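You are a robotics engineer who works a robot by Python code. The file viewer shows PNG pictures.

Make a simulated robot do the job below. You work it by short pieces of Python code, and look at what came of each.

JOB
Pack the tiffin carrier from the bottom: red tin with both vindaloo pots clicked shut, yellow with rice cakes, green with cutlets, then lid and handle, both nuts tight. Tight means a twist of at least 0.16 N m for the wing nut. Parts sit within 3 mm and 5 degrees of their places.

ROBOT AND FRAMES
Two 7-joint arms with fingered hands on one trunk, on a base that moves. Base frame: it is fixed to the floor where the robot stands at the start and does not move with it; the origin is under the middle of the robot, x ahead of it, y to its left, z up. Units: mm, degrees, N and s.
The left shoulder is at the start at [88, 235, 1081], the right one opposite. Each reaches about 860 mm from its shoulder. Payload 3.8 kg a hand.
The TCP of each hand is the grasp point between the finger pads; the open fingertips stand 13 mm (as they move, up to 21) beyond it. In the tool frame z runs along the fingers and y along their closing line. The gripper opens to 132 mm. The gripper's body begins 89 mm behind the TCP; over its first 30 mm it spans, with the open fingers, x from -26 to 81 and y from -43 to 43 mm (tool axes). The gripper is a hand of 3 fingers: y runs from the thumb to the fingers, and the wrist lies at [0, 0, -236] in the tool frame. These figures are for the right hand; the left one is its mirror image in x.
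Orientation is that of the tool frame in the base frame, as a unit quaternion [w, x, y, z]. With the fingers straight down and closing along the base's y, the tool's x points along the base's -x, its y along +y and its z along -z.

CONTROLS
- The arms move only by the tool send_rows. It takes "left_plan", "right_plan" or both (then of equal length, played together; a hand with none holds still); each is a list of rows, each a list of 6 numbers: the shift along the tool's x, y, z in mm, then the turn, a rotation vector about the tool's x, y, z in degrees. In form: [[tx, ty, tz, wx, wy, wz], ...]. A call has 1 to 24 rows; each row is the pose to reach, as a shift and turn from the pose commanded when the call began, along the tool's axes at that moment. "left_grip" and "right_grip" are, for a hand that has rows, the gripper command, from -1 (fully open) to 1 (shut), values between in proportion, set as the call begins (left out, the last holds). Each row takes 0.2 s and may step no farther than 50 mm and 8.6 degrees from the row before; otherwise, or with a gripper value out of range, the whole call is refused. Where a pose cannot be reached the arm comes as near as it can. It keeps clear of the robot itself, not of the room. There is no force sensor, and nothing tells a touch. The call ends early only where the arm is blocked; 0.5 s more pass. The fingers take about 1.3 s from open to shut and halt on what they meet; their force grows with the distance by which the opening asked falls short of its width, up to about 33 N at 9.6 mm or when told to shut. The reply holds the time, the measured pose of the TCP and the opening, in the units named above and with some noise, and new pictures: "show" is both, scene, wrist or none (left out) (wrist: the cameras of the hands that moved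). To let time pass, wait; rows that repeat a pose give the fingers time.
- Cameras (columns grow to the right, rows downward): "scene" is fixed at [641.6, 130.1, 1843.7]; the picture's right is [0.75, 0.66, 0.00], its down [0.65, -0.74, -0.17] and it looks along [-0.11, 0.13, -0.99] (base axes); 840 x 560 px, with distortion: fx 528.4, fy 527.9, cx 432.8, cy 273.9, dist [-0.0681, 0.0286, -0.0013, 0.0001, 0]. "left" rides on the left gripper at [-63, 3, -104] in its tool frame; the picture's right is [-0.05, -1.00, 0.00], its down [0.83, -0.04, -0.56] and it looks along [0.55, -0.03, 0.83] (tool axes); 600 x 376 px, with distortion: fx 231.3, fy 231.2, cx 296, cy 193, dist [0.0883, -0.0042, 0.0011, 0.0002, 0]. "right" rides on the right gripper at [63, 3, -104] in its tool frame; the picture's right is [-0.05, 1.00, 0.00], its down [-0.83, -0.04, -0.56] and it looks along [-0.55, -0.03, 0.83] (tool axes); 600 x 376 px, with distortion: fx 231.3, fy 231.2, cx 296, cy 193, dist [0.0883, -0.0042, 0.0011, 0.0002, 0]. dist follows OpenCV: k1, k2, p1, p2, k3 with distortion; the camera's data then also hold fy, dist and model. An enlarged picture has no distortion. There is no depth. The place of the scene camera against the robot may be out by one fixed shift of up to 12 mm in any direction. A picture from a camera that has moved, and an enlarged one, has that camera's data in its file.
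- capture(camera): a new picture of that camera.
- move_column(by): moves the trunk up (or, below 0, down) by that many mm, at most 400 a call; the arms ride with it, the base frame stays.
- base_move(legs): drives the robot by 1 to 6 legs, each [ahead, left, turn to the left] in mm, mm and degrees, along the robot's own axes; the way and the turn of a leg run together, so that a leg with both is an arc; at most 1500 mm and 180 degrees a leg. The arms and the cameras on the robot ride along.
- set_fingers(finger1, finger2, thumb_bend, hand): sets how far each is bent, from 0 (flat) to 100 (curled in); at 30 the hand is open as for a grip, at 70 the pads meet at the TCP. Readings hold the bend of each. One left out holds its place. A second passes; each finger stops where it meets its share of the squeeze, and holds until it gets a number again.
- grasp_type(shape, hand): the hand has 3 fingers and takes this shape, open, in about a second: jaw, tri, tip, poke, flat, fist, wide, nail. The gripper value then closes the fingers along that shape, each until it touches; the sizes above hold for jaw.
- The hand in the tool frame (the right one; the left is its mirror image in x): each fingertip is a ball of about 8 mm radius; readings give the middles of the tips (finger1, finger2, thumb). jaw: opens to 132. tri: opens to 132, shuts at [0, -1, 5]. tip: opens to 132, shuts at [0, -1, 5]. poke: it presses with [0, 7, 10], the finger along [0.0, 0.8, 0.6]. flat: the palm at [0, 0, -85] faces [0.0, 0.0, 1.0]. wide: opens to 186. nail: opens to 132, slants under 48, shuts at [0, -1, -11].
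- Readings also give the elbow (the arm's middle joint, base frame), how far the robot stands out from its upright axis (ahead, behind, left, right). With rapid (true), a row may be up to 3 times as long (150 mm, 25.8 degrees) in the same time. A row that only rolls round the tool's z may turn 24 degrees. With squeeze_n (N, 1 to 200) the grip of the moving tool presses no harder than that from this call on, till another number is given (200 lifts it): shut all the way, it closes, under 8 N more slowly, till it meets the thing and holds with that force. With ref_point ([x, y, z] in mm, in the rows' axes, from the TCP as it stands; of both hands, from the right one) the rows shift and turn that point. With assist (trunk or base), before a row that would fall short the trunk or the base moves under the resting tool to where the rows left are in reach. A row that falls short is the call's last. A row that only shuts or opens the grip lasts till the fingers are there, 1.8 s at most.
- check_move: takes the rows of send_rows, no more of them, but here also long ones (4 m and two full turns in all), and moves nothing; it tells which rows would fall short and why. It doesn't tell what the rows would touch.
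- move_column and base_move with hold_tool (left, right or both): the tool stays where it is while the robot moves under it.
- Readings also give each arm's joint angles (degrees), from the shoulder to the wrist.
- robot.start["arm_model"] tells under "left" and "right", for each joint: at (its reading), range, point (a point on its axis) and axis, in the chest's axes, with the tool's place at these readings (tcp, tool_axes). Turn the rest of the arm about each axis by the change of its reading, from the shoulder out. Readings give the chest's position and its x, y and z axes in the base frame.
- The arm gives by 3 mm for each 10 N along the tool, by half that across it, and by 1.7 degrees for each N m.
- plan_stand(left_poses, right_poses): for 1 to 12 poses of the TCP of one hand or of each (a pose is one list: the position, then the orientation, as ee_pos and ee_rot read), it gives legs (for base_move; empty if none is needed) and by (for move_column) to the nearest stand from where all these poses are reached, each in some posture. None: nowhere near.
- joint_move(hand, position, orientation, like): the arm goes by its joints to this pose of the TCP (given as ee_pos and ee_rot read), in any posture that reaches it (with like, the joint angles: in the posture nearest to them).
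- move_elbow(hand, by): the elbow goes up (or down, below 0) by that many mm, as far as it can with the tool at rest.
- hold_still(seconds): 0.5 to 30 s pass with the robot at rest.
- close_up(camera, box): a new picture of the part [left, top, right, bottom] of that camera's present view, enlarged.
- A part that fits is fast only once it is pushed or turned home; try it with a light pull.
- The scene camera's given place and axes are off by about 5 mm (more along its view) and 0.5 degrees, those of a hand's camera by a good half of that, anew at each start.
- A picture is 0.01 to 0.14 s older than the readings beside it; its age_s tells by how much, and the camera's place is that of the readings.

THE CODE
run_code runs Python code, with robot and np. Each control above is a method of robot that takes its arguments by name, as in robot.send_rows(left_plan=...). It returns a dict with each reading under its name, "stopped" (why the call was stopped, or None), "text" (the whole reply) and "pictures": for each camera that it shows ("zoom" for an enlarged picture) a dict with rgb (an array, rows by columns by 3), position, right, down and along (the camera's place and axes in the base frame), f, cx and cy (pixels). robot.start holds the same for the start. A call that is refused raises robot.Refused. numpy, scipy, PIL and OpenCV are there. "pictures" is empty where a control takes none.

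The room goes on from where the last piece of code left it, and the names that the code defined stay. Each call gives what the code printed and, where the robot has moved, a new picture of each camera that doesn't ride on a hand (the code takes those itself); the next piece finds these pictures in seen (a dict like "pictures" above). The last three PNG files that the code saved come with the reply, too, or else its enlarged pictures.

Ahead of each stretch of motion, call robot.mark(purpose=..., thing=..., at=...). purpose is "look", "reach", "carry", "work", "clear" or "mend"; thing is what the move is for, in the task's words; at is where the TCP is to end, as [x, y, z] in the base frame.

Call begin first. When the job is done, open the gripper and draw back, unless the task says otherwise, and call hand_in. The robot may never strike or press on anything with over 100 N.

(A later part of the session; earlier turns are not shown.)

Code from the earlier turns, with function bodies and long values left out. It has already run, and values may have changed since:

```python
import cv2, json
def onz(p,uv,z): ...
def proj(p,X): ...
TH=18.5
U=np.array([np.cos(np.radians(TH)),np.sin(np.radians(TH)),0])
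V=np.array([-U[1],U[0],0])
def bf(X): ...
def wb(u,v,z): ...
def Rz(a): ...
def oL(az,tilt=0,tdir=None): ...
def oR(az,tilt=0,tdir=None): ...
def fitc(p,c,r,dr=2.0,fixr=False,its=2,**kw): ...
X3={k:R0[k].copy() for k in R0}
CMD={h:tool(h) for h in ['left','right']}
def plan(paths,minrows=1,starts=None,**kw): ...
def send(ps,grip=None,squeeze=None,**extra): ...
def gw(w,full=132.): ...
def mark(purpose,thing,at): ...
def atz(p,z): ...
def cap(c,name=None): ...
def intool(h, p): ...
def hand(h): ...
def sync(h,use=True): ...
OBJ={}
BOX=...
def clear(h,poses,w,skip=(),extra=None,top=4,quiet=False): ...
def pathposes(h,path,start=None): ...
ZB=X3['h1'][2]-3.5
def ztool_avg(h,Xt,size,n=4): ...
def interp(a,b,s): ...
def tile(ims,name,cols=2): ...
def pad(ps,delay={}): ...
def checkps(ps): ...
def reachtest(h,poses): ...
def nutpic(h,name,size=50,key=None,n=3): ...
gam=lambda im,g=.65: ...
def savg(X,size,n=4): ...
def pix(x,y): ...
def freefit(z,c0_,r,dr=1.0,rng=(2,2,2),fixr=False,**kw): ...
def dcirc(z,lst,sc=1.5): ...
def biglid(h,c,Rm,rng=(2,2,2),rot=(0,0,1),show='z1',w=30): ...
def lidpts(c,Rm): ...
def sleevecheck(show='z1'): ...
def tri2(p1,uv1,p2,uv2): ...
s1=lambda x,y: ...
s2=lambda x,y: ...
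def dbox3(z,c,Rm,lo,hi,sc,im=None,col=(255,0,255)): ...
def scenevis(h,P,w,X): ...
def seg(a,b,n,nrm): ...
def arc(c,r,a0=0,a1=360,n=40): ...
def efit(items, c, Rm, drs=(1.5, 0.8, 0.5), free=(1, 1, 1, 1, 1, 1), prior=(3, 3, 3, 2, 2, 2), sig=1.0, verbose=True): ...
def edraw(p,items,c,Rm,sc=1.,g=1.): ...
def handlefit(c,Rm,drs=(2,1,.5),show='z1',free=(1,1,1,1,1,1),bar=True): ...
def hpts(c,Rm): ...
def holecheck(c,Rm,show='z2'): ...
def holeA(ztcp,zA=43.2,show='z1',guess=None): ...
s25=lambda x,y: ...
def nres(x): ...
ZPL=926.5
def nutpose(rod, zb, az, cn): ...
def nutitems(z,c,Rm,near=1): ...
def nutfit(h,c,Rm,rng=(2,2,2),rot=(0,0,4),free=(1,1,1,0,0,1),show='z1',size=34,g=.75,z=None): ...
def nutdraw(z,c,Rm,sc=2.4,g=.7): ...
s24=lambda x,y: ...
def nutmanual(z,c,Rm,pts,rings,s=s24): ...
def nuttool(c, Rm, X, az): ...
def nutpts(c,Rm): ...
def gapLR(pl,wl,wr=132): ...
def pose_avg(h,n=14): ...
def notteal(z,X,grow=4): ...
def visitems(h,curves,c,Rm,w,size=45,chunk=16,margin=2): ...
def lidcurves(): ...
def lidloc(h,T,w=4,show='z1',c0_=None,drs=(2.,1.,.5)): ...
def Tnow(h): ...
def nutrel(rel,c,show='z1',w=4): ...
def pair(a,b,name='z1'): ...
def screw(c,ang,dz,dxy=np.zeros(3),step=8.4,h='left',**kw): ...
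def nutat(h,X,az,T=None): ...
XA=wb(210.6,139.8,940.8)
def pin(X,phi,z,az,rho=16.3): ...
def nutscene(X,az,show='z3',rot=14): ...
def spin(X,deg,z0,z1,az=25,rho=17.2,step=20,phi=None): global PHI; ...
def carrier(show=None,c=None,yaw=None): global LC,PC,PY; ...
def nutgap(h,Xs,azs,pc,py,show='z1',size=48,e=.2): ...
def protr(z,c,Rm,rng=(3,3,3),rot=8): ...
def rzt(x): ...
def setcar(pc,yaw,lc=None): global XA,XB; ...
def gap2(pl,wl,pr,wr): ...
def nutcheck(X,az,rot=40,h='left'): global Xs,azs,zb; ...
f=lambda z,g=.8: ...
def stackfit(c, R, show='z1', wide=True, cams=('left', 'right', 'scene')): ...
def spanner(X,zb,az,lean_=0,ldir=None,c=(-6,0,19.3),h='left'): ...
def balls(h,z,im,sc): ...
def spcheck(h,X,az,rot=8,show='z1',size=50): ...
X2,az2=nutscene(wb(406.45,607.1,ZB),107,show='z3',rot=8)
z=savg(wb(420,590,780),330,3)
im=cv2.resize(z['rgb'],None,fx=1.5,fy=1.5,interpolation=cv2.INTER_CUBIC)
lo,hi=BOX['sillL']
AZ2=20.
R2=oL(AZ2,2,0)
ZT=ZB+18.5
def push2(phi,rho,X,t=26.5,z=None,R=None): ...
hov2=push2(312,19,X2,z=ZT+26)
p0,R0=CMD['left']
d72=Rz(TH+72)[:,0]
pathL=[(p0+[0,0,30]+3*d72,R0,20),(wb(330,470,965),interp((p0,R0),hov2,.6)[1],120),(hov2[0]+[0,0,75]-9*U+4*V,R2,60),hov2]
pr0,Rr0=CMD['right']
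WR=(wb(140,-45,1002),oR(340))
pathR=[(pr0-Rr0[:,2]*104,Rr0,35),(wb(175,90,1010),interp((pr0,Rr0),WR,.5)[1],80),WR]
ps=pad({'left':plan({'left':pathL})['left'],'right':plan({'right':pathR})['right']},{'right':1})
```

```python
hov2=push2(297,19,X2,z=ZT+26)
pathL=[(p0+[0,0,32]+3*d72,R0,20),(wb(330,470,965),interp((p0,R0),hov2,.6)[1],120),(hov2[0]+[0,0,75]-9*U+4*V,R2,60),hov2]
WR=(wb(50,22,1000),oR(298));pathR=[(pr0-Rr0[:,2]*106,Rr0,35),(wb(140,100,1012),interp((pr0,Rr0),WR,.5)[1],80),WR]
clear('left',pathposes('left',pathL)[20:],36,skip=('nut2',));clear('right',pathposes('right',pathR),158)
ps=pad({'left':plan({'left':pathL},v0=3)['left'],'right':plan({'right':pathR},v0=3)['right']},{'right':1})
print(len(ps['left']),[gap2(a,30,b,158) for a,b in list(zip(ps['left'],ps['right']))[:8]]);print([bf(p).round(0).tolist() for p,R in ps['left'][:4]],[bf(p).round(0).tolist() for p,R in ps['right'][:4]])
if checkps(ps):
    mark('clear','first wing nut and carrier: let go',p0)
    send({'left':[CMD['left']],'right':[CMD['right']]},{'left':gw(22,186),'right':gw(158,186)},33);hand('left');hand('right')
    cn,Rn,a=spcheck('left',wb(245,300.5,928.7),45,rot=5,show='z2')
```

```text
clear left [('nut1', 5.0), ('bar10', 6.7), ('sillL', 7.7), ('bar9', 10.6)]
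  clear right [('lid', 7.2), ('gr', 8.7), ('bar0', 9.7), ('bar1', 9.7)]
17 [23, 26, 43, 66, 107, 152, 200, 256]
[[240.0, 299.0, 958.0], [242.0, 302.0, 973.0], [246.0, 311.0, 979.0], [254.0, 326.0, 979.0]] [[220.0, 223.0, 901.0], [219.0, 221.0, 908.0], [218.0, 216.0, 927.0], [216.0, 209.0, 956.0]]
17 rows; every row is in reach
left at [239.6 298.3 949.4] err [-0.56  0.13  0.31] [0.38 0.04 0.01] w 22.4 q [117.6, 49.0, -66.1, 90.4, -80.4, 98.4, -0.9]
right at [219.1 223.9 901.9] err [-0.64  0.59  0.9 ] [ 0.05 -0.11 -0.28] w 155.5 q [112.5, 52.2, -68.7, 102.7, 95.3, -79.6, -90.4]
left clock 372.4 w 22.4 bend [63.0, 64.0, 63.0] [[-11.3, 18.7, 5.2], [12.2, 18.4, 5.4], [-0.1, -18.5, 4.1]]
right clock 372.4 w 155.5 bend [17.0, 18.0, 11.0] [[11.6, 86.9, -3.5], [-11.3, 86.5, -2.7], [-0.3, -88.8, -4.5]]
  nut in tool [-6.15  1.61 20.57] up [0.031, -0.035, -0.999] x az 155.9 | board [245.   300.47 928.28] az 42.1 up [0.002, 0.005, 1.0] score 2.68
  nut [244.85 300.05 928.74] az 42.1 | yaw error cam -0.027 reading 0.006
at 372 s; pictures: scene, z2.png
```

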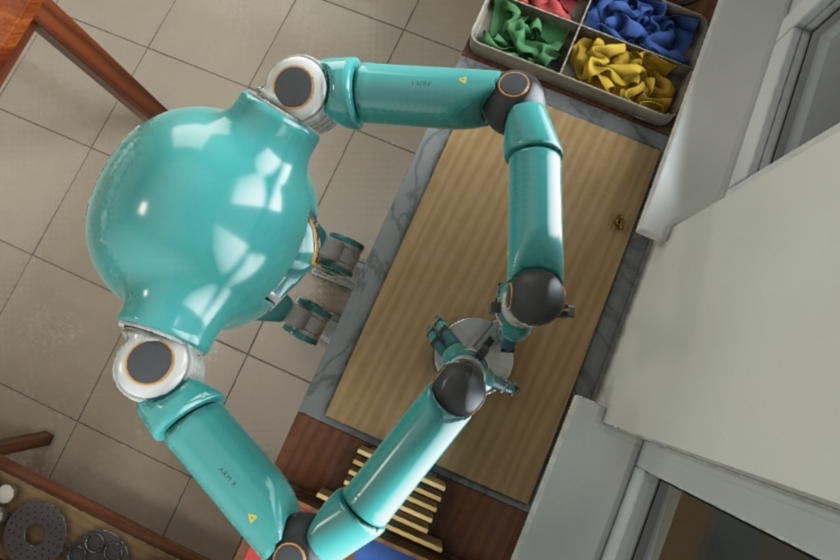

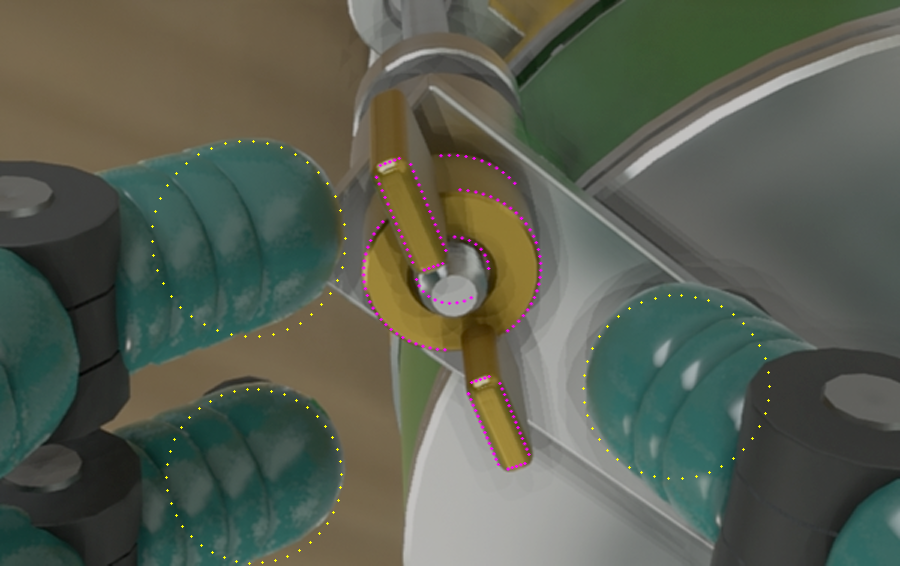

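```python
mark('reach','second wing nut',push2(322,17,X2)[0])
send(ps,{'left':gw(32,186),'right':gw(158,186)},33);hand('left');hand('right')
pL=sync('left');pc,py,lc=carrier('z2',wb(219.6,222.3,ZPL),72.)
T=Tnow('left');cn,Rn=nutat('left',X2,106.4,T);z=ztool_avg('left',cn+Rn@[0,0,8],60,4);cn,Rn,im=nutfit('left',cn,Rn,rng=(3,3,1.5),rot=(0,0,4),show=None,z=z)
tile([balls('left',z,im,1.5),cv2.resize(gam(pL['rgb'],.8),None,fx=1.5,fy=1.5),cv2.resize(gam(cap('right')['rgb'],.9),None,fx=1.5,fy=1.5)],'z1',2)
```

```text
left at [406.1 616.5 802.3] err [-0.16  2.05  0.37] [ 0.15 -0.01  0.29] w 32.5 q [102.1, 57.5, -70.6, 42.8, -89.9, 84.5, -59.7]
right at [ 48.4  22.7 997.8] err [-1.71  0.21 -2.2 ] [0.15 0.06 0.07] w 155.3 q [113.8, 88.3, -50.4, 133.8, 120.7, -101.4, -132.1]
left clock 376.2 w 32.5 bend [60.0, 61.0, 60.0] [[-11.4, 23.8, 4.8], [12.3, 24.3, 4.2], [0.3, -25.1, 4.2]]
right clock 376.2 w 155.3 bend [18.0, 18.0, 13.0] [[11.6, 86.9, -3.5], [-11.3, 86.5, -2.7], [0.3, -88.2, -3.7]]
left cam [-0.35  2.86  1.61] read [-0.16  2.05  0.37] rot [ 0.16 -0.05  0.29]
  plate [219.08 220.76] yaw 72.5 lid [219.08 221.12] 146 holes [243.73 298.96] [194.42 142.55]
  nut in tool [ 5.28 -9.31 44.3 ] up [-0.035, -0.01, -0.999] x az 92.1 | board [405.7  605.05 757.92] az 108.2 up [-0.0, 0.0, 1.0] score 2.61
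at 376 s; pictures: scene, z2.png, z1.png
```

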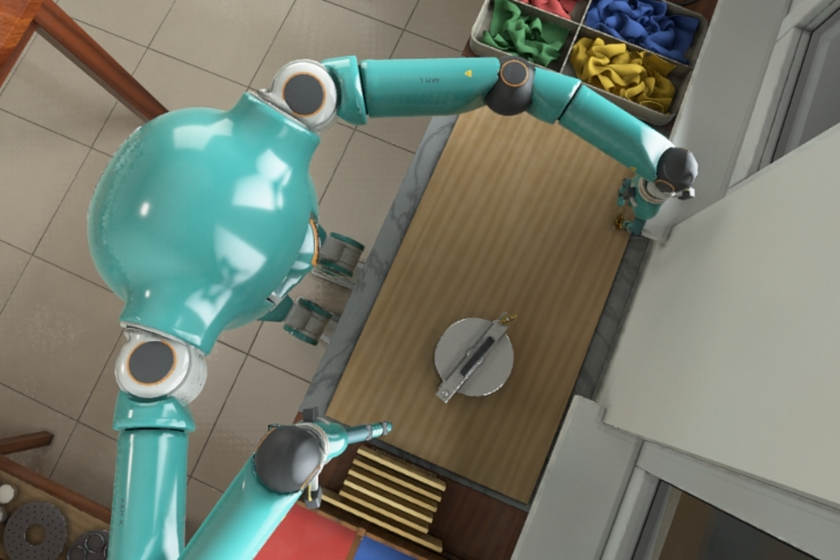

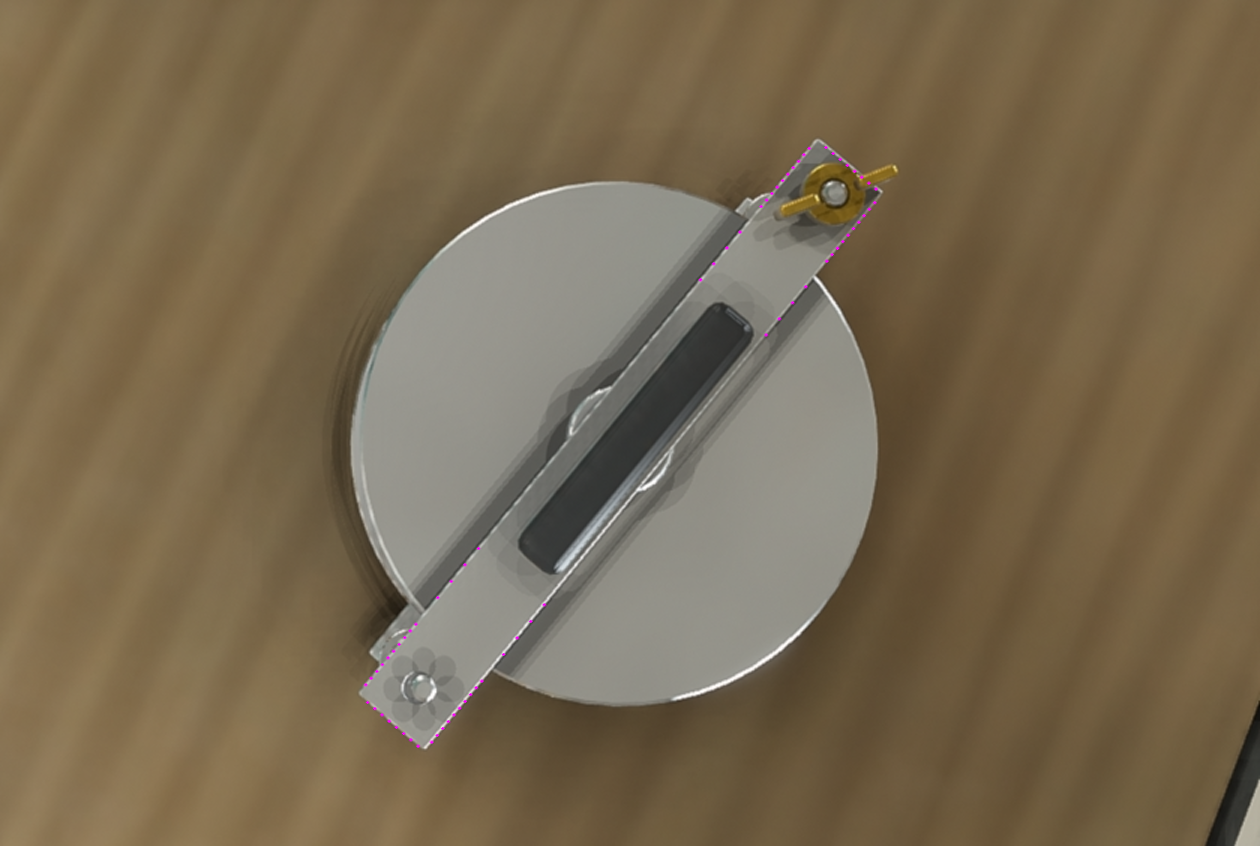

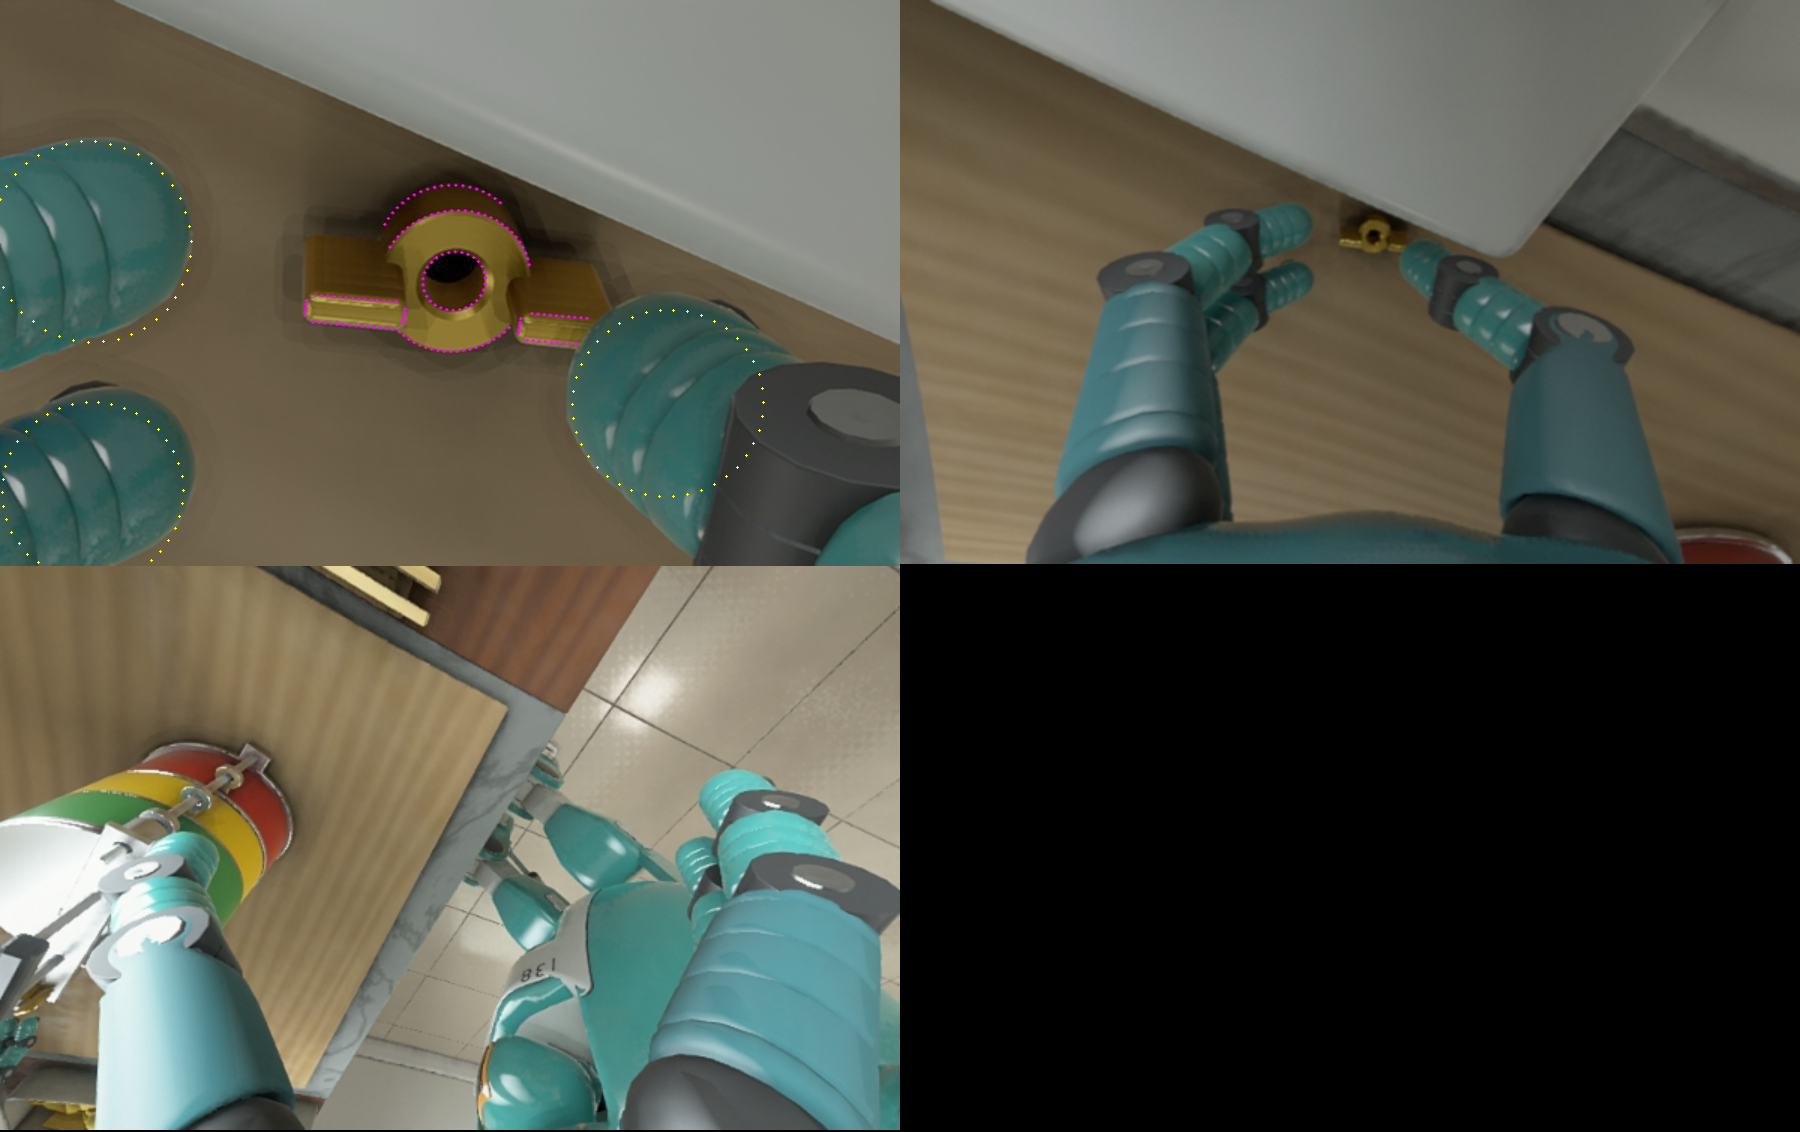

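```python
T=Tnow('left');pw=dict(intool('left',pL))
for k in('right','down','along'): pw[k]=T[1]@np.array(pw[k])
pw['position']=T[0]+T[1]@np.array(pw['position'])
for uv in ((1510-900,256),(1480-900,250),(1545-900,225),(1200-900,122)): print(bf(onz(pw,np.array(uv)/1.5,832.8)),bf(onz(pw,np.array(uv)/1.5,801)))
Xc=atz(CMD['left'][0]+CMD['left'][1]@cn,ZB);print(bf(Xc),bf(T[0]),bf(CMD['left'][0]))
# quasi-static push model of the nut by the thumb ball
def simpush(path,az0=107.3,c=5.6,mu=.8):
    x=np.zeros(2);a=np.radians(az0+180);out=[]
    for A,B in zip(path[:-1],path[1:]):
        for s in np.linspace(0,1,40)[1:]:
            b=A+(B-A)*s;v=(B-A)/39;e=np.array([np.cos(a),np.sin(a)]);n=np.array([e[1],-e[0]]);r=np.clip((b-x)@e,5.9,15.7);q=x+e*r;d=q-b;dist=np.linalg.norm(d)
            if dist<9.5:
                nn=d/dist;rp=q-1.5*nn-x;J=np.eye(2)+np.outer([-rp[1],rp[0]],[-rp[1],rp[0]])/c**2;tt=np.array([-nn[1],nn[0]]);f=np.linalg.solve(J,nn*(9.5-dist)+tt*(v@tt))
                if f@nn<=0 or abs(f@tt)>mu*(f@nn): f=nn+mu*np.sign(f@tt)*tt;f*=(9.5-dist)/max(nn@J@f,1e-6)
                x=x+f;a+=(rp[0]*f[1]-rp[1]*f[0])/c**2
        out.append((x.round(1).tolist(),round(np.degrees(a)-180)))
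    return out
pol=lambda f,r:r*np.array([np.cos(np.radians(f)),np.sin(np.radians(f))])
ARC=[(332,17),(315,16.5),(295,16),(275,16),(256,16.5),(240,17.5),(227,18.5)]
for mu in(.3,1.): print(simpush([pol(*q) for q in ARC],mu=mu))
rows=[push2(f,r,Xc,25,z=ZT+dz) for f,r,dz in((310,17,22),(322,17.5,15),(330,17.5,8),(332,17.3,3),(332,17,0))]+[push2(f,r,Xc,25) for f,r in ARC[1:]]
print([[(k,round(float(v),1)) for k,v in clear('left',[p],33,skip=('nut2','board'),quiet=True)[:1]] for p in rows])
```

```text
[438.34 589.37 832.8 ] [430.56 567.65 801.  ]
[436.83 597.27 832.8 ] [428.46 578.64 801.  ]
[448.28 587.13 832.8 ] [444.38 564.53 801.  ]
[437.85 667.84 832.8 ] [429.87 676.86 801.  ]
[405.39 604.19 757.43] [406.18 616.95 802.92] [405.59 614.72 801.95]
[([-0.2, -0.1], 101), ([-1.0, -0.4], 82), ([-1.7, -0.4], 65), ([-2.4, -0.2], 48), ([-2.9, 0.1], 34), ([-3.3, 0.5], 22)]
[([-0.2, -0.3], 101), ([-0.9, -1.0], 82), ([-1.9, -1.5], 63), ([-3.0, -1.7], 44), ([-3.9, -1.6], 29), ([-4.7, -1.3], 16)]
[[('sillL', 5.7)], [('sillL', 2.1)], [('sillL', 0.1)], [('sillL', 0.0)], [('sillL', 0.1)], [('sillL', 5.1)], [('sillL', 10.6)], [('sillL', 15.9)], [('sillL', 20.5)], [('sillL', 24.4)], [('sillL', 27.4)]]
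at 376 s; pictures: none, as the robot has not moved
```

```python
BOX['sillL']=(np.array([436.3,585,800.8]),np.array([600,1400,832.8]));AZ2=14.;Rold=CMD['left'][1];R2=oL(AZ2,2.5,0)
Xc=wb(405.7,605.0,ZB);ZT=ZB+18.2
Rs=[interp((Xc,Rold),(Xc,R2),s)[1] for s in(.35,.75,1,1,1)]
ARC=[(331,17),(315,16.5),(295,16),(275,16),(256,16.5),(240,17.5),(229,18.3),(224,18.6)]
rows=[push2(f,r,Xc,25,z=ZT+dz,R=R) for (f,r,dz),R in zip(((308,17.5,23),(321,17.5,16),(330,17.5,8),(332,17.3,2.5),(331,17,0)),Rs)]+[push2(f,r,Xc,25) for f,r in ARC[1:]]
cl=[clear('left',[p],33,skip=('nut2','board'),quiet=True)[0] for p in rows];print([(k,round(float(v),1)) for k,v in cl])
if min(v for k,v in cl)>4 and checkps({'left':rows}):
    mark('work','second wing nut: turn it on the board so its wings can be pinched',rows[-1][0])
    send({'left':rows});hand('left');pL=cap('left')
    z=savg(X2+[0,0,8],70,4);tile([cv2.resize(gam(z['rgb'],.8),None,fx=1.2,fy=1.2,interpolation=cv2.INTER_CUBIC),cv2.resize(gam(pL['rgb'],.8),None,fx=1.5,fy=1.5)],'z1',2)
```

```text
[('sillL', 8.0), ('sillL', 5.3), ('sillL', 3.8), ('sillL', 4.1), ('sillL', 4.5), ('sillL', 8.9), ('wall', 13.3), ('wall', 16.5), ('wall', 21.0), ('wall', 25.5), ('wall', 29.0), ('wall', 30.7)]
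at 376 s; pictures: none, as the robot has not moved
```

```python
if checkps({'left':rows}):
    mark('work','second wing nut: turn it on the board so its wings can be pinched',rows[-1][0])
    send({'left':rows});hand('left');pL=cap('left')
    z=savg(X2+[0,0,8],70,4);tile([cv2.resize(gam(z['rgb'],.8),None,fx=1.2,fy=1.2,interpolation=cv2.INTER_CUBIC),cv2.resize(gam(pL['rgb'],.8),None,fx=1.5,fy=1.5)],'z1',2)
```

```text
12 rows; every row is in reach
left at [387.  616.1 775.5] err [ 0.92  0.03 -0.13] [ 0.09 -0.24 -0.09] w 32.6 q [97.5, 62.2, -70.3, 53.9, -90.1, 80.6, -60.4]
left clock 379.0 w 32.6 bend [60.0, 61.0, 60.0] [[-11.4, 23.8, 4.8], [12.3, 24.3, 4.2], [0.3, -25.1, 4.2]]
at 379 s; pictures: scene, z1.png
```

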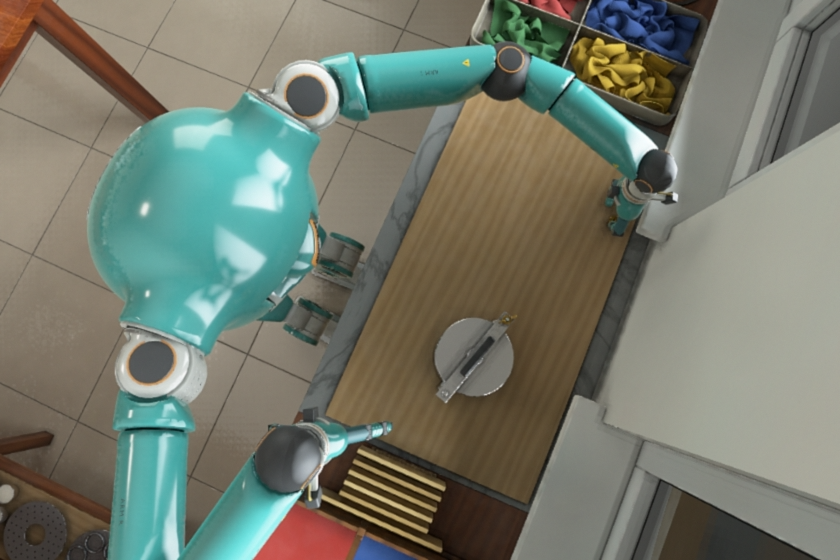

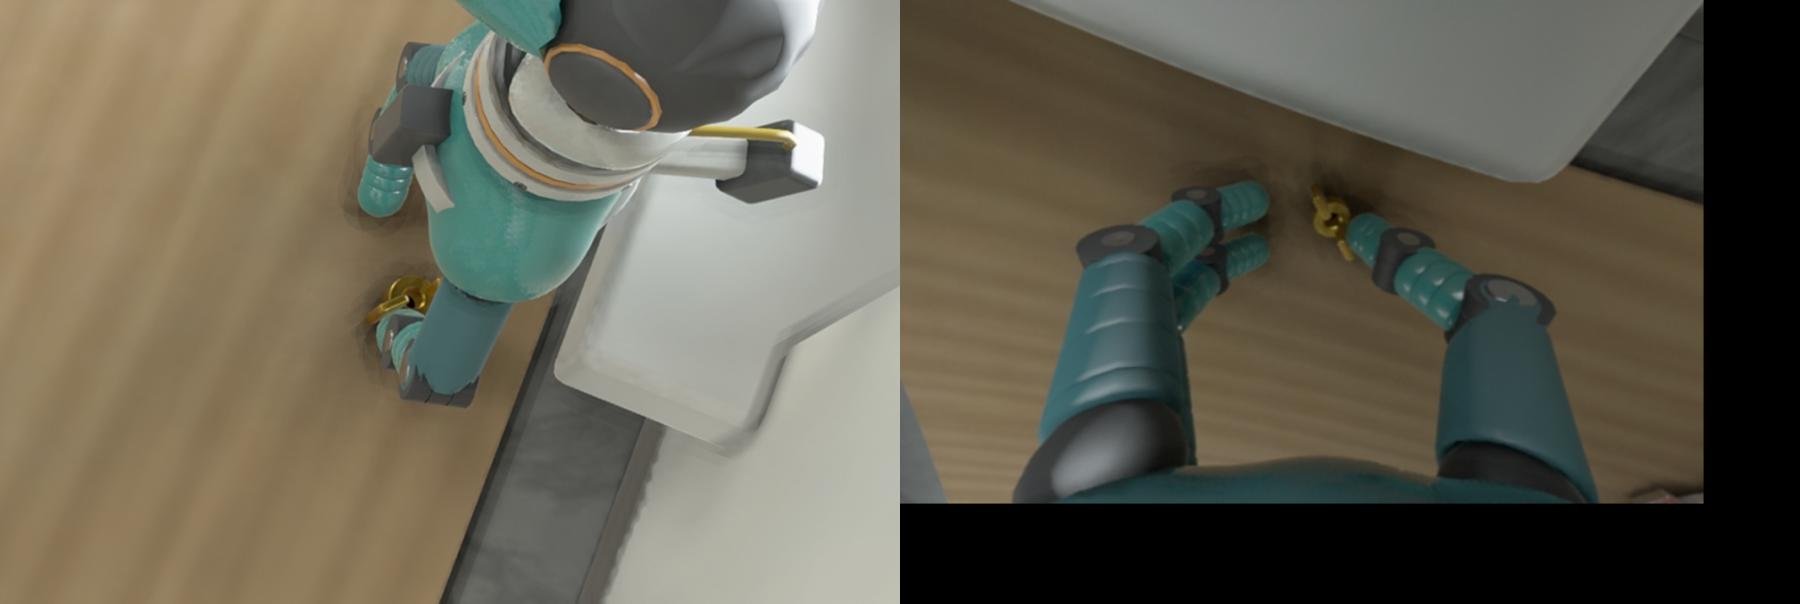

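```python
sync('left');T=Tnow('left');cn,Rn=nutat('left',wb(399,605.5,ZB),40,T);z=ztool_avg('left',cn+Rn@[0,0,8],50,4);cn,Rn,im=nutfit('left',cn,Rn,rng=(5,5,1),rot=(0,0,14),show=None,z=z);tile([balls('left',z,im,1.5)],'z1',1)
print(bf(T[0]+T[1]@cn),bf(CMD['left'][0]),bf(T[0]))
Rw=T[1]@Rn;a2=(np.degrees(np.arctan2(Rw[1,0],Rw[0,0]))-TH)%180;Xc=CMD['left'][0]+CMD['left'][1]@cn
for az in (20,25,30,35,40):
    R=oL(az,1,0);p=Xc-R@np.array([5.2,-.5,20.3]);print(az,[(k,round(float(v),1)) for k,v in clear('left',[(p+[0,0,d],R) for d in (0,15,30,45,60)],17,skip=('nut2','board'),quiet=True)[:2]])
```

```text
left cam [ 1.25 -0.03  1.09] read [ 0.92  0.03 -0.13] rot [ 0.12 -0.21 -0.09]
  nut in tool [ -3.5  -10.32  16.63] up [-0.047, -0.011, -0.999] x az 147.1 | board [393.24 607.09 759.44] az 46.8 up [0.0, -0.0, 1.0] score 2.61
[393.82 606.83 759.77] [386.26 616.38 775.59] [387.15 615.99 776.11]
20 [('sillL', 18.6), ('wall', 20.8)]
25 [('sillL', 15.0), ('wall', 26.7)]
30 [('sillL', 11.0), ('wall', 32.8)]
35 [('sillL', 7.1), ('wall', 39.2)]
40 [('sillL', 3.1), ('wall', 45.6)]
at 379 s; pictures: z1.png
```

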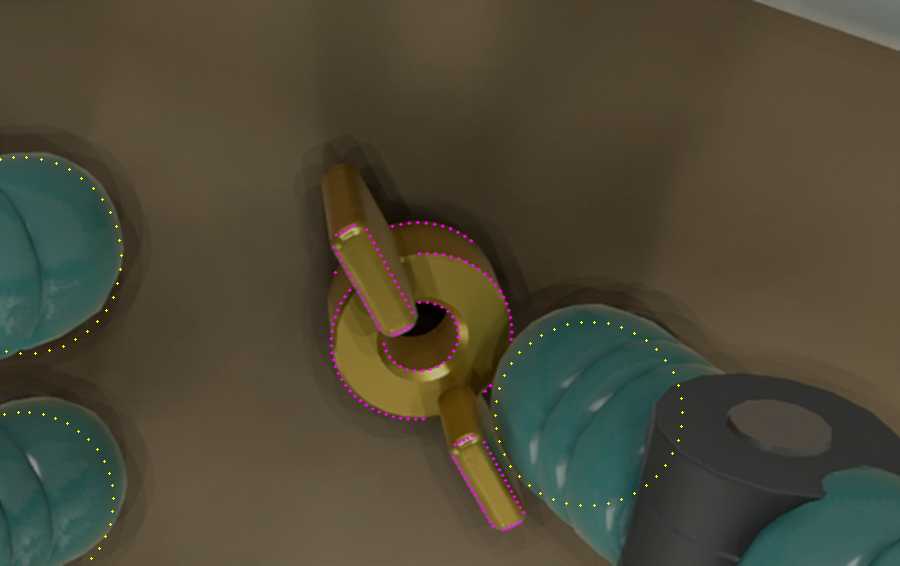

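```python
Xc=CMD['left'][0]+CMD['left'][1]@np.array([-2.6,-10.5,18.4])+np.array([.5,0,0]);print(bf(Xc))
R=oL(35,1,0);tg=(Xc-R@np.array([-4.5,-.3,20.4]),R);L=[interp(CMD['left'],tg,s) for s in(.25,.6,.9,1)]
print([round(float(clear('left',[p],33,skip=('nut2','board'),quiet=True)[0][1]),1) for p in L])
mark('reach','second wing nut',tg[0])
send({'left':L});hand('left')
T=Tnow('left');cn,Rn=nutat('left',wb(394.6,606.9,ZB),47,T);z=ztool_avg('left',cn+Rn@[0,0,8],60,4);cn,Rn,im=nutfit('left',cn,Rn,rng=(3,3,.3),rot=(0,0,5),free=(1,1,0,0,0,1),show=None,z=z);tile([balls('left',z,im,1.5)],'z1',1);print(bf(T[0]),bf(CMD['left'][0]))
```

```text
[392.61 606.67 757.44]
[27.9, 22.8, 18.8, 17.6]
left at [389.2 605.3 777.2] err [ 0.46  1.2  -0.57] [0.09 0.13 0.09] w 32.6 q [98.8, 59.6, -70.5, 50.5, -89.9, 82.9, -39.9]
left clock 380.0 w 32.6 bend [60.0, 61.0, 60.0] [[-11.4, 23.8, 4.8], [12.3, 24.3, 4.2], [0.3, -25.1, 4.2]]
  nut in tool [-4.1  -1.23 20.55] up [-0.014, -0.008, -1.0] x az 169.8 | board [392.82 605.68 757.29] az 45.2 up [-0.002, 0.002, 1.0] score 2.6
[388.57 604.74 778.28] [388.39 604.33 777.77]
at 380 s; pictures: scene, z1.png
```

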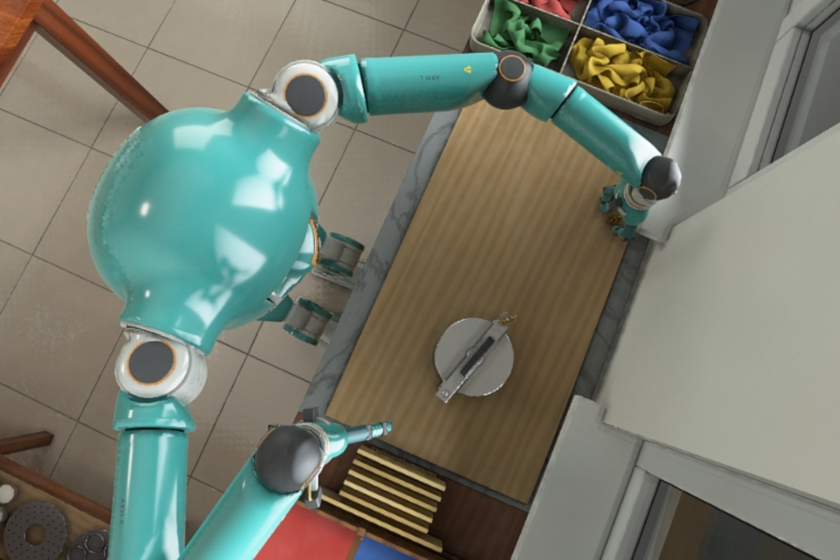

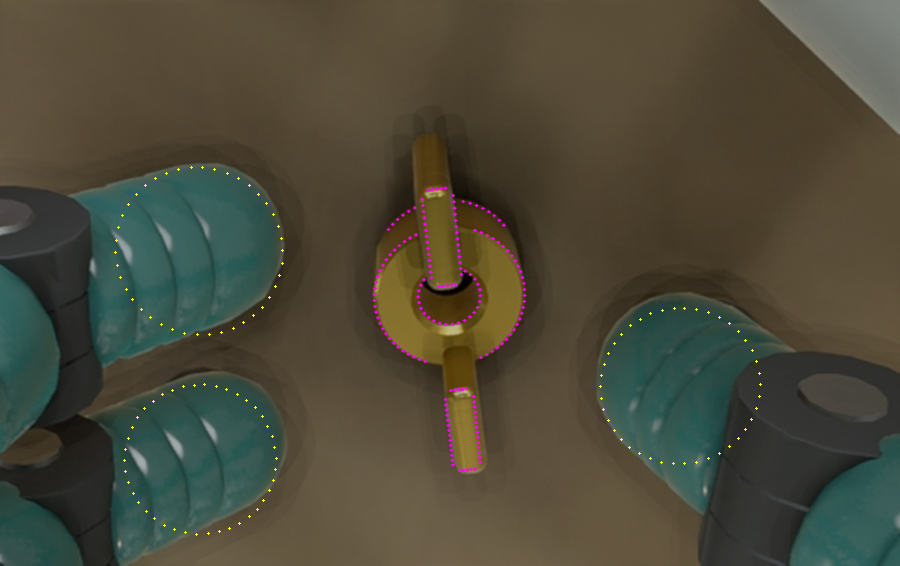

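```python
p0,R0=CMD['left'];Xc=p0+R0@cn;R=oL(43,.5,0);tg=(Xc-R@np.array([-4.6,-.6,20.5]),R)
L=[interp(CMD['left'],tg,s) for s in(.5,1,1,1,1,1,1)]
print(clear('left',[tg],17,skip=('nut2','board'),quiet=True)[0])
send({'left':L},{'left':1},7);hand('left')
def held(c,az=180,show='z1',rng=(2,2,1.5),rot=(6,6,8)):
    z=ztool_avg('left',np.array([c[0],c[1],c[2]-9]),44,4);c1,R1,im=nutfit('left',np.array(c,float),rzt(az) if np.isscalar(az) else az,rng=rng,rot=rot,free=(1,1,1,1,1,1),show=None,z=z);tile([balls('left',z,im,1.5),cv2.resize(gam(z['rgb'],.6),None,fx=1.5,fy=1.5,interpolation=cv2.INTER_CUBIC)],show,2);return c1,R1,z
cN,RN,zN=held((-4.6,-.6,20.5),178)
```

```text
('sillL', np.float64(11.143744583133468))
left at [388.  601.7 778.3] err [-0.42 -1.47  0.54] [ 0.1  -0.17 -0.32] w 2.4 q [99.0, 59.1, -70.5, 50.1, -90.0, 83.3, -32.1]
left clock 381.9 w 2.4 bend [70.0, 71.0, 68.0] [[-12.2, 6.6, 4.9], [12.0, 6.4, 5.3], [0.0, -10.5, 4.2]]
  nut in tool [-5.94 -1.98 19.55] up [-0.012, -0.015, -1.0] x az 178.6 | board [394.73 605.58 758.26] az 44.4 up [0.011, -0.003, 1.0] score 2.65
at 382 s; pictures: scene, z1.png
```

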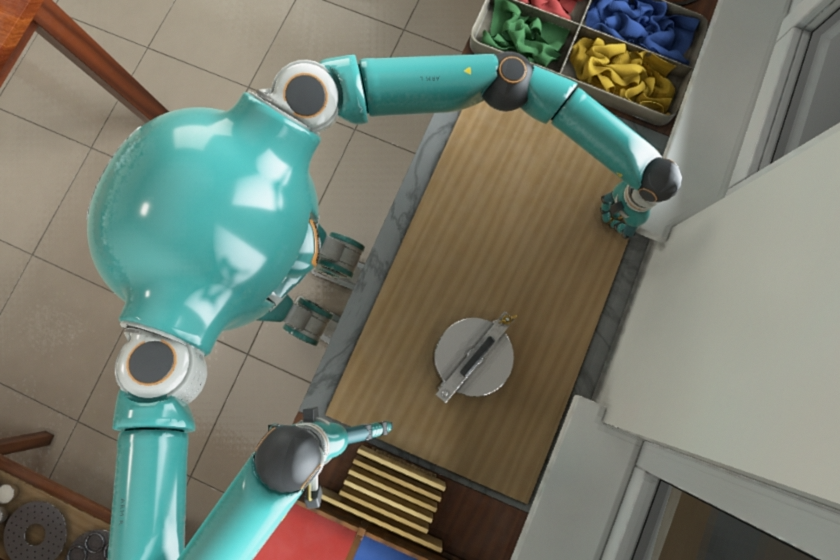

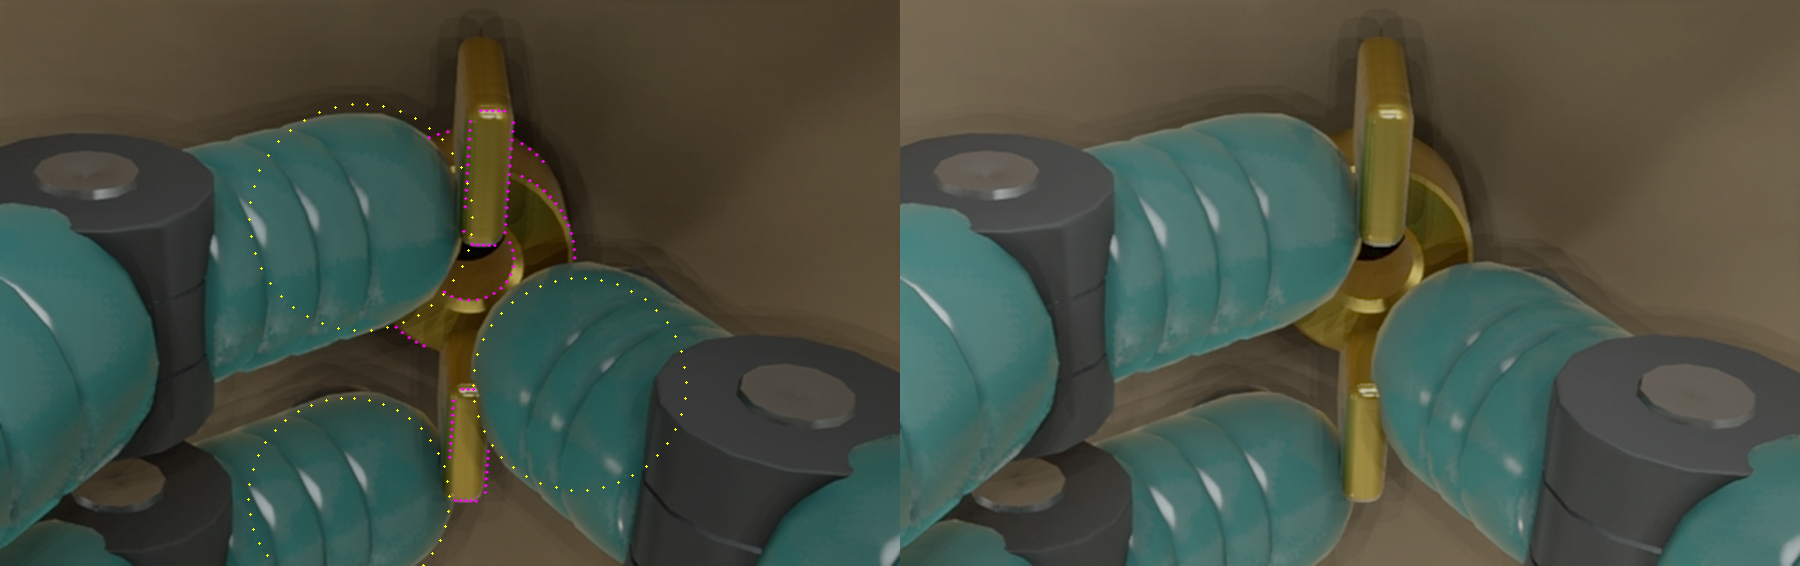

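```python
p0,R0=CMD['left'];L=[(p0,R0),(p0,R0),(p0+[0,0,3],R0),(p0+[0,0,10]-1*U,R0),(p0+[0,0,19]-4*U,R0),(p0+[0,0,26]-8*U,R0)]
mark('carry','second wing nut: to rod A',atz(pc-82*Rz(TH+py)[:,0],965))
send({'left':L},{'left':1},12);hand('left')
cN,RN,zN=held(cN,RN,rng=(1.5,1.5,1.5),rot=(5,5,6))
```

```text
left at [380.9 602.2 803.6] err [ 0.27 -0.73 -0.16] [ 0.1  -0.17 -0.32] w 0.2 q [100.4, 62.2, -70.0, 54.7, -89.5, 85.7, -30.0]
left clock 383.5 w 0.2 bend [70.0, 71.0, 69.0] [[-11.9, 6.4, 5.6], [12.2, 5.8, 5.8], [0.1, -10.0, 4.0]]
  nut in tool [-5.73 -3.03 19.82] up [-0.048, 0.062, -0.997] x az 179.1 | board [387.3  604.67 783.99] az 43.9 up [-0.016, 0.078, 0.997] score 2.61
at 384 s; pictures: scene, z1.png
```

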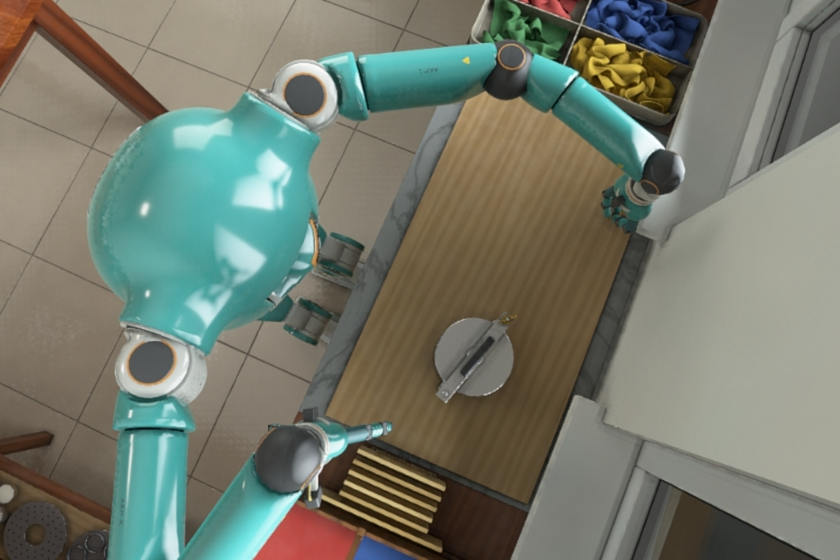

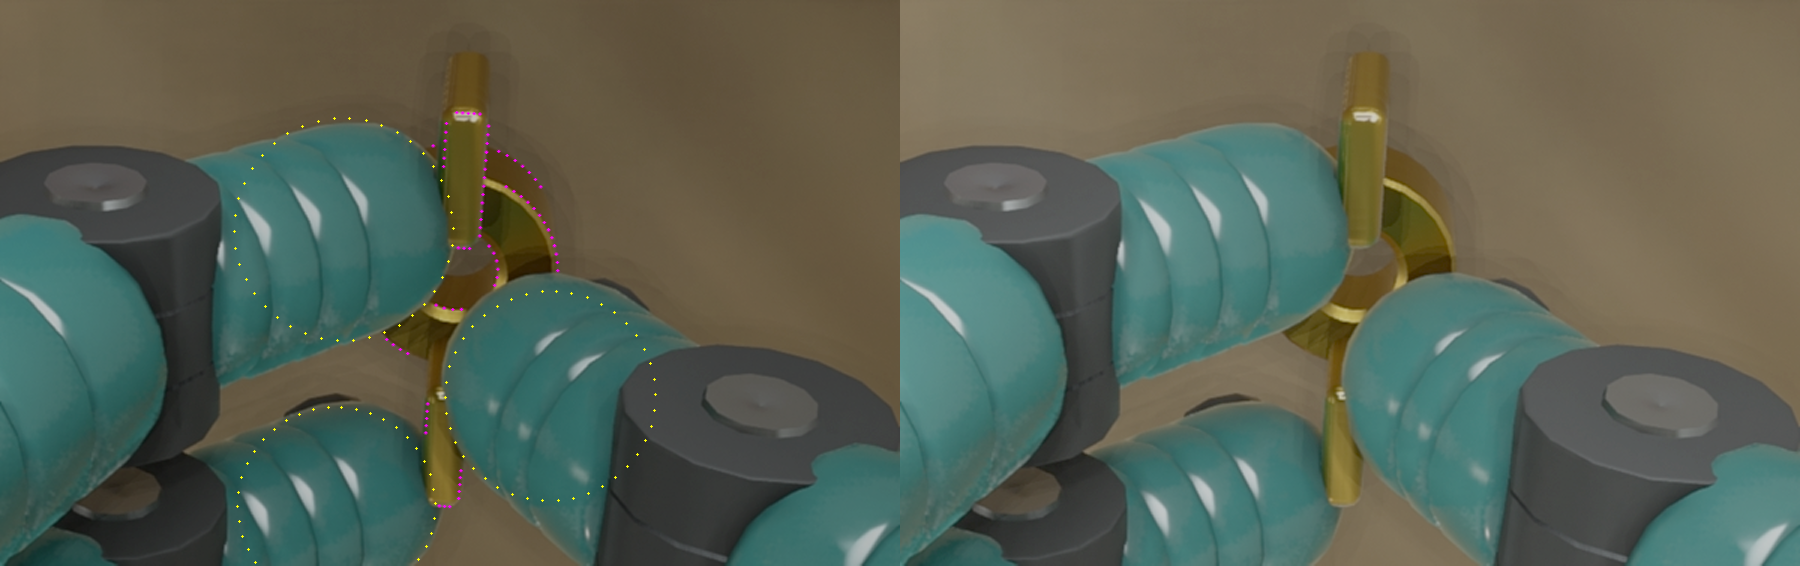

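```python
setcar(pc,py,lc);z=savg(XA,70,5);f=fitc(z,XA,3.0,1.8,its=3,n=60,fixr=True);print(bf(XA),bf(f['c']),f['n'])
uv=proj(z,XA)[0].astype(int);im=edraw(z,[(0,arc((0,0,0),3.,0,360,24)[0]),(0,arc((0,0,0),1.9,0,360,16)[0])],f['c'],np.eye(3),6)[(uv[1]-45)*6:(uv[1]+45)*6,(uv[0]-70)*6:(uv[0]+70)*6]
Tr=Tnow('right');ca,Ra=nutat('right',f['c'],0,Tr);zr=ztool_avg('right',ca+Ra@[0,0,-10],70,5);im2=edraw(zr,[(0,arc((0,0,0),1.9,0,360,16)[0]),(0,arc((0,0,-14.4),3.05,0,360,24)[0])],ca,Ra,1.5,2.)
tile([im,im2],'z1',2);XA=f['c'];XB1,az1=nutscene(wb(244.8,300.3,928.7),42,show=None,rot=8);OBJ['nut1']=(XB1,16,929,947,None)
cN2=cN+.9*(cN-np.array([-63,3,-104]))/(cN[2]+104);print(cN2)
for az in (150,142,135,128,30,20,10,0):
    P=nuttool(cN2,RN,atz(XA,932.5),az);print(az,[(k,round(float(v),1)) for k,v in clear('left',[P],2,skip=('rodAt',),quiet=True)[:2]],gap2(P,2,CMD['right'],158),reachtest('left',[(wb(330,480,1000),oL(70)),(P[0]+[0,0,60],P[1]),P])[:150])
```

```text
[194.42 142.55 940.8 ] [195.14 143.91 940.8 ] 44
  scene nut [245.18 300.13 928.7 ] az 43.4
[-5.31 -3.07 20.72]
150 [('bar0', 0.7), ('bar1', 4.4)] 45 every row is in reach
142 [('bar0', 6.2), ('bar1', 9.8)] 44 every row is in reach
135 [('bar0', 10.9), ('plate1', 13.0)] 45 every row is in reach
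128 [('plate1', 13.0), ('plate0', 13.0)] 42 every row is in reach
30 [('bar0', 11.1), ('plate0', 13.0)] 50 every row is in reach
20 [('bar0', 5.4), ('bar1', 10.5)] 54 every row is in reach
10 [('bar0', -0.1), ('bar1', 5.3)] 56 every row is in reach
0 [('bar0', -4.3), ('bar1', 1.5)] 49 every row is in reach
at 384 s; pictures: scene, z1.png
```

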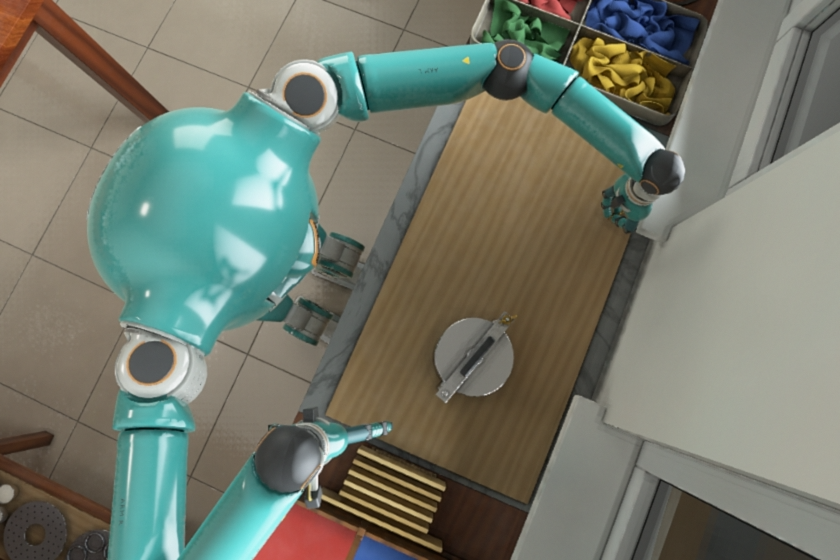

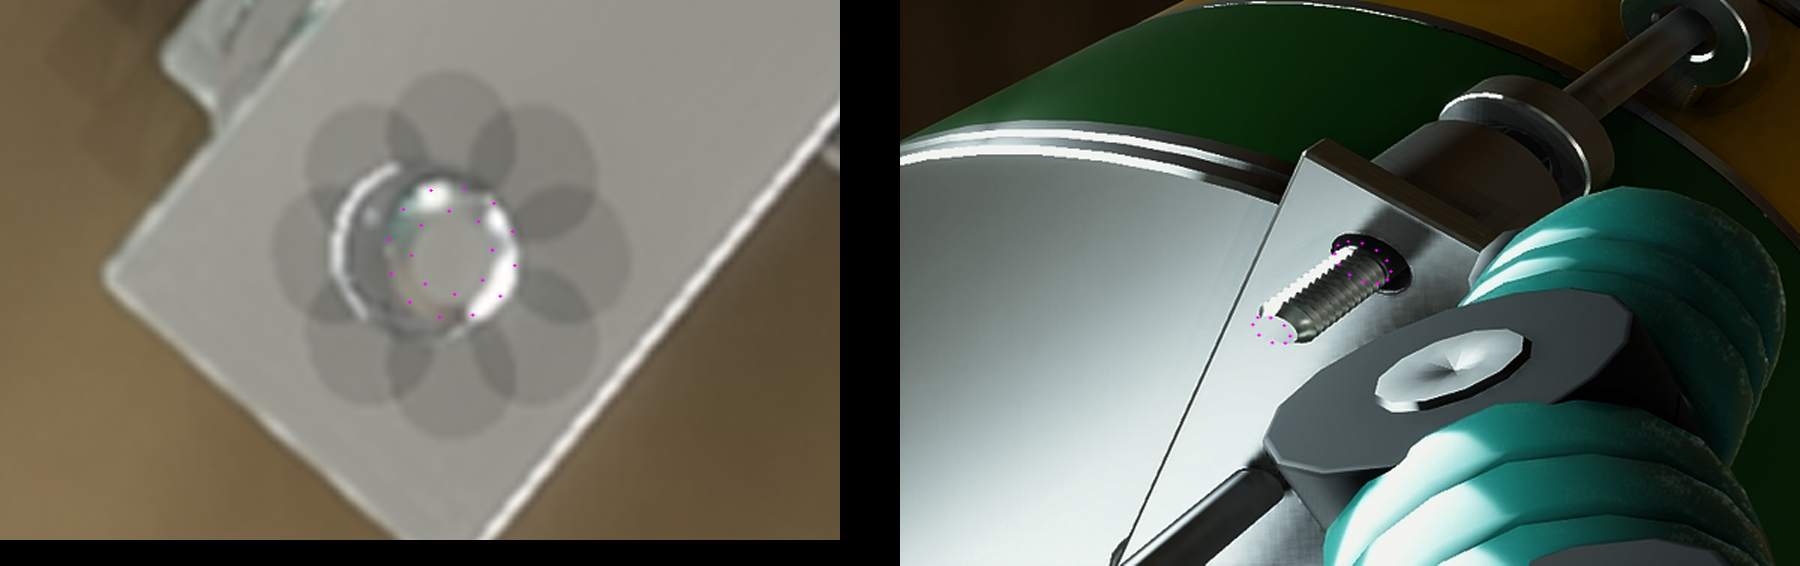

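```python
zr=ztool_avg('right',ca+Ra@[0,0,-9],30,8);uv=proj(zr,ca+Ra@[0,0,-8])[0].astype(int)
im=cv2.resize(gam(zr['rgb'],.9),None,fx=5,fy=5,interpolation=cv2.INTER_CUBIC)
o_=Ra.T@(np.array(zr['position'])-ca);e=np.array([o_[0],o_[1],0]);e/=np.linalg.norm(e)
for d in (0,4,8,12,14.4):
    q=(proj(zr,ca+Ra@(3.05*e-[0,0,d]))[0]+.5)*5;cv2.circle(im,(int(q[0]),int(q[1])),3,(255,0,255),-1)
tile([im[max(0,uv[1]*5-450):uv[1]*5+450,max(0,uv[0]*5-650):uv[0]*5+650]],'z1',1)
```

```text
at 384 s; pictures: z1.png
```

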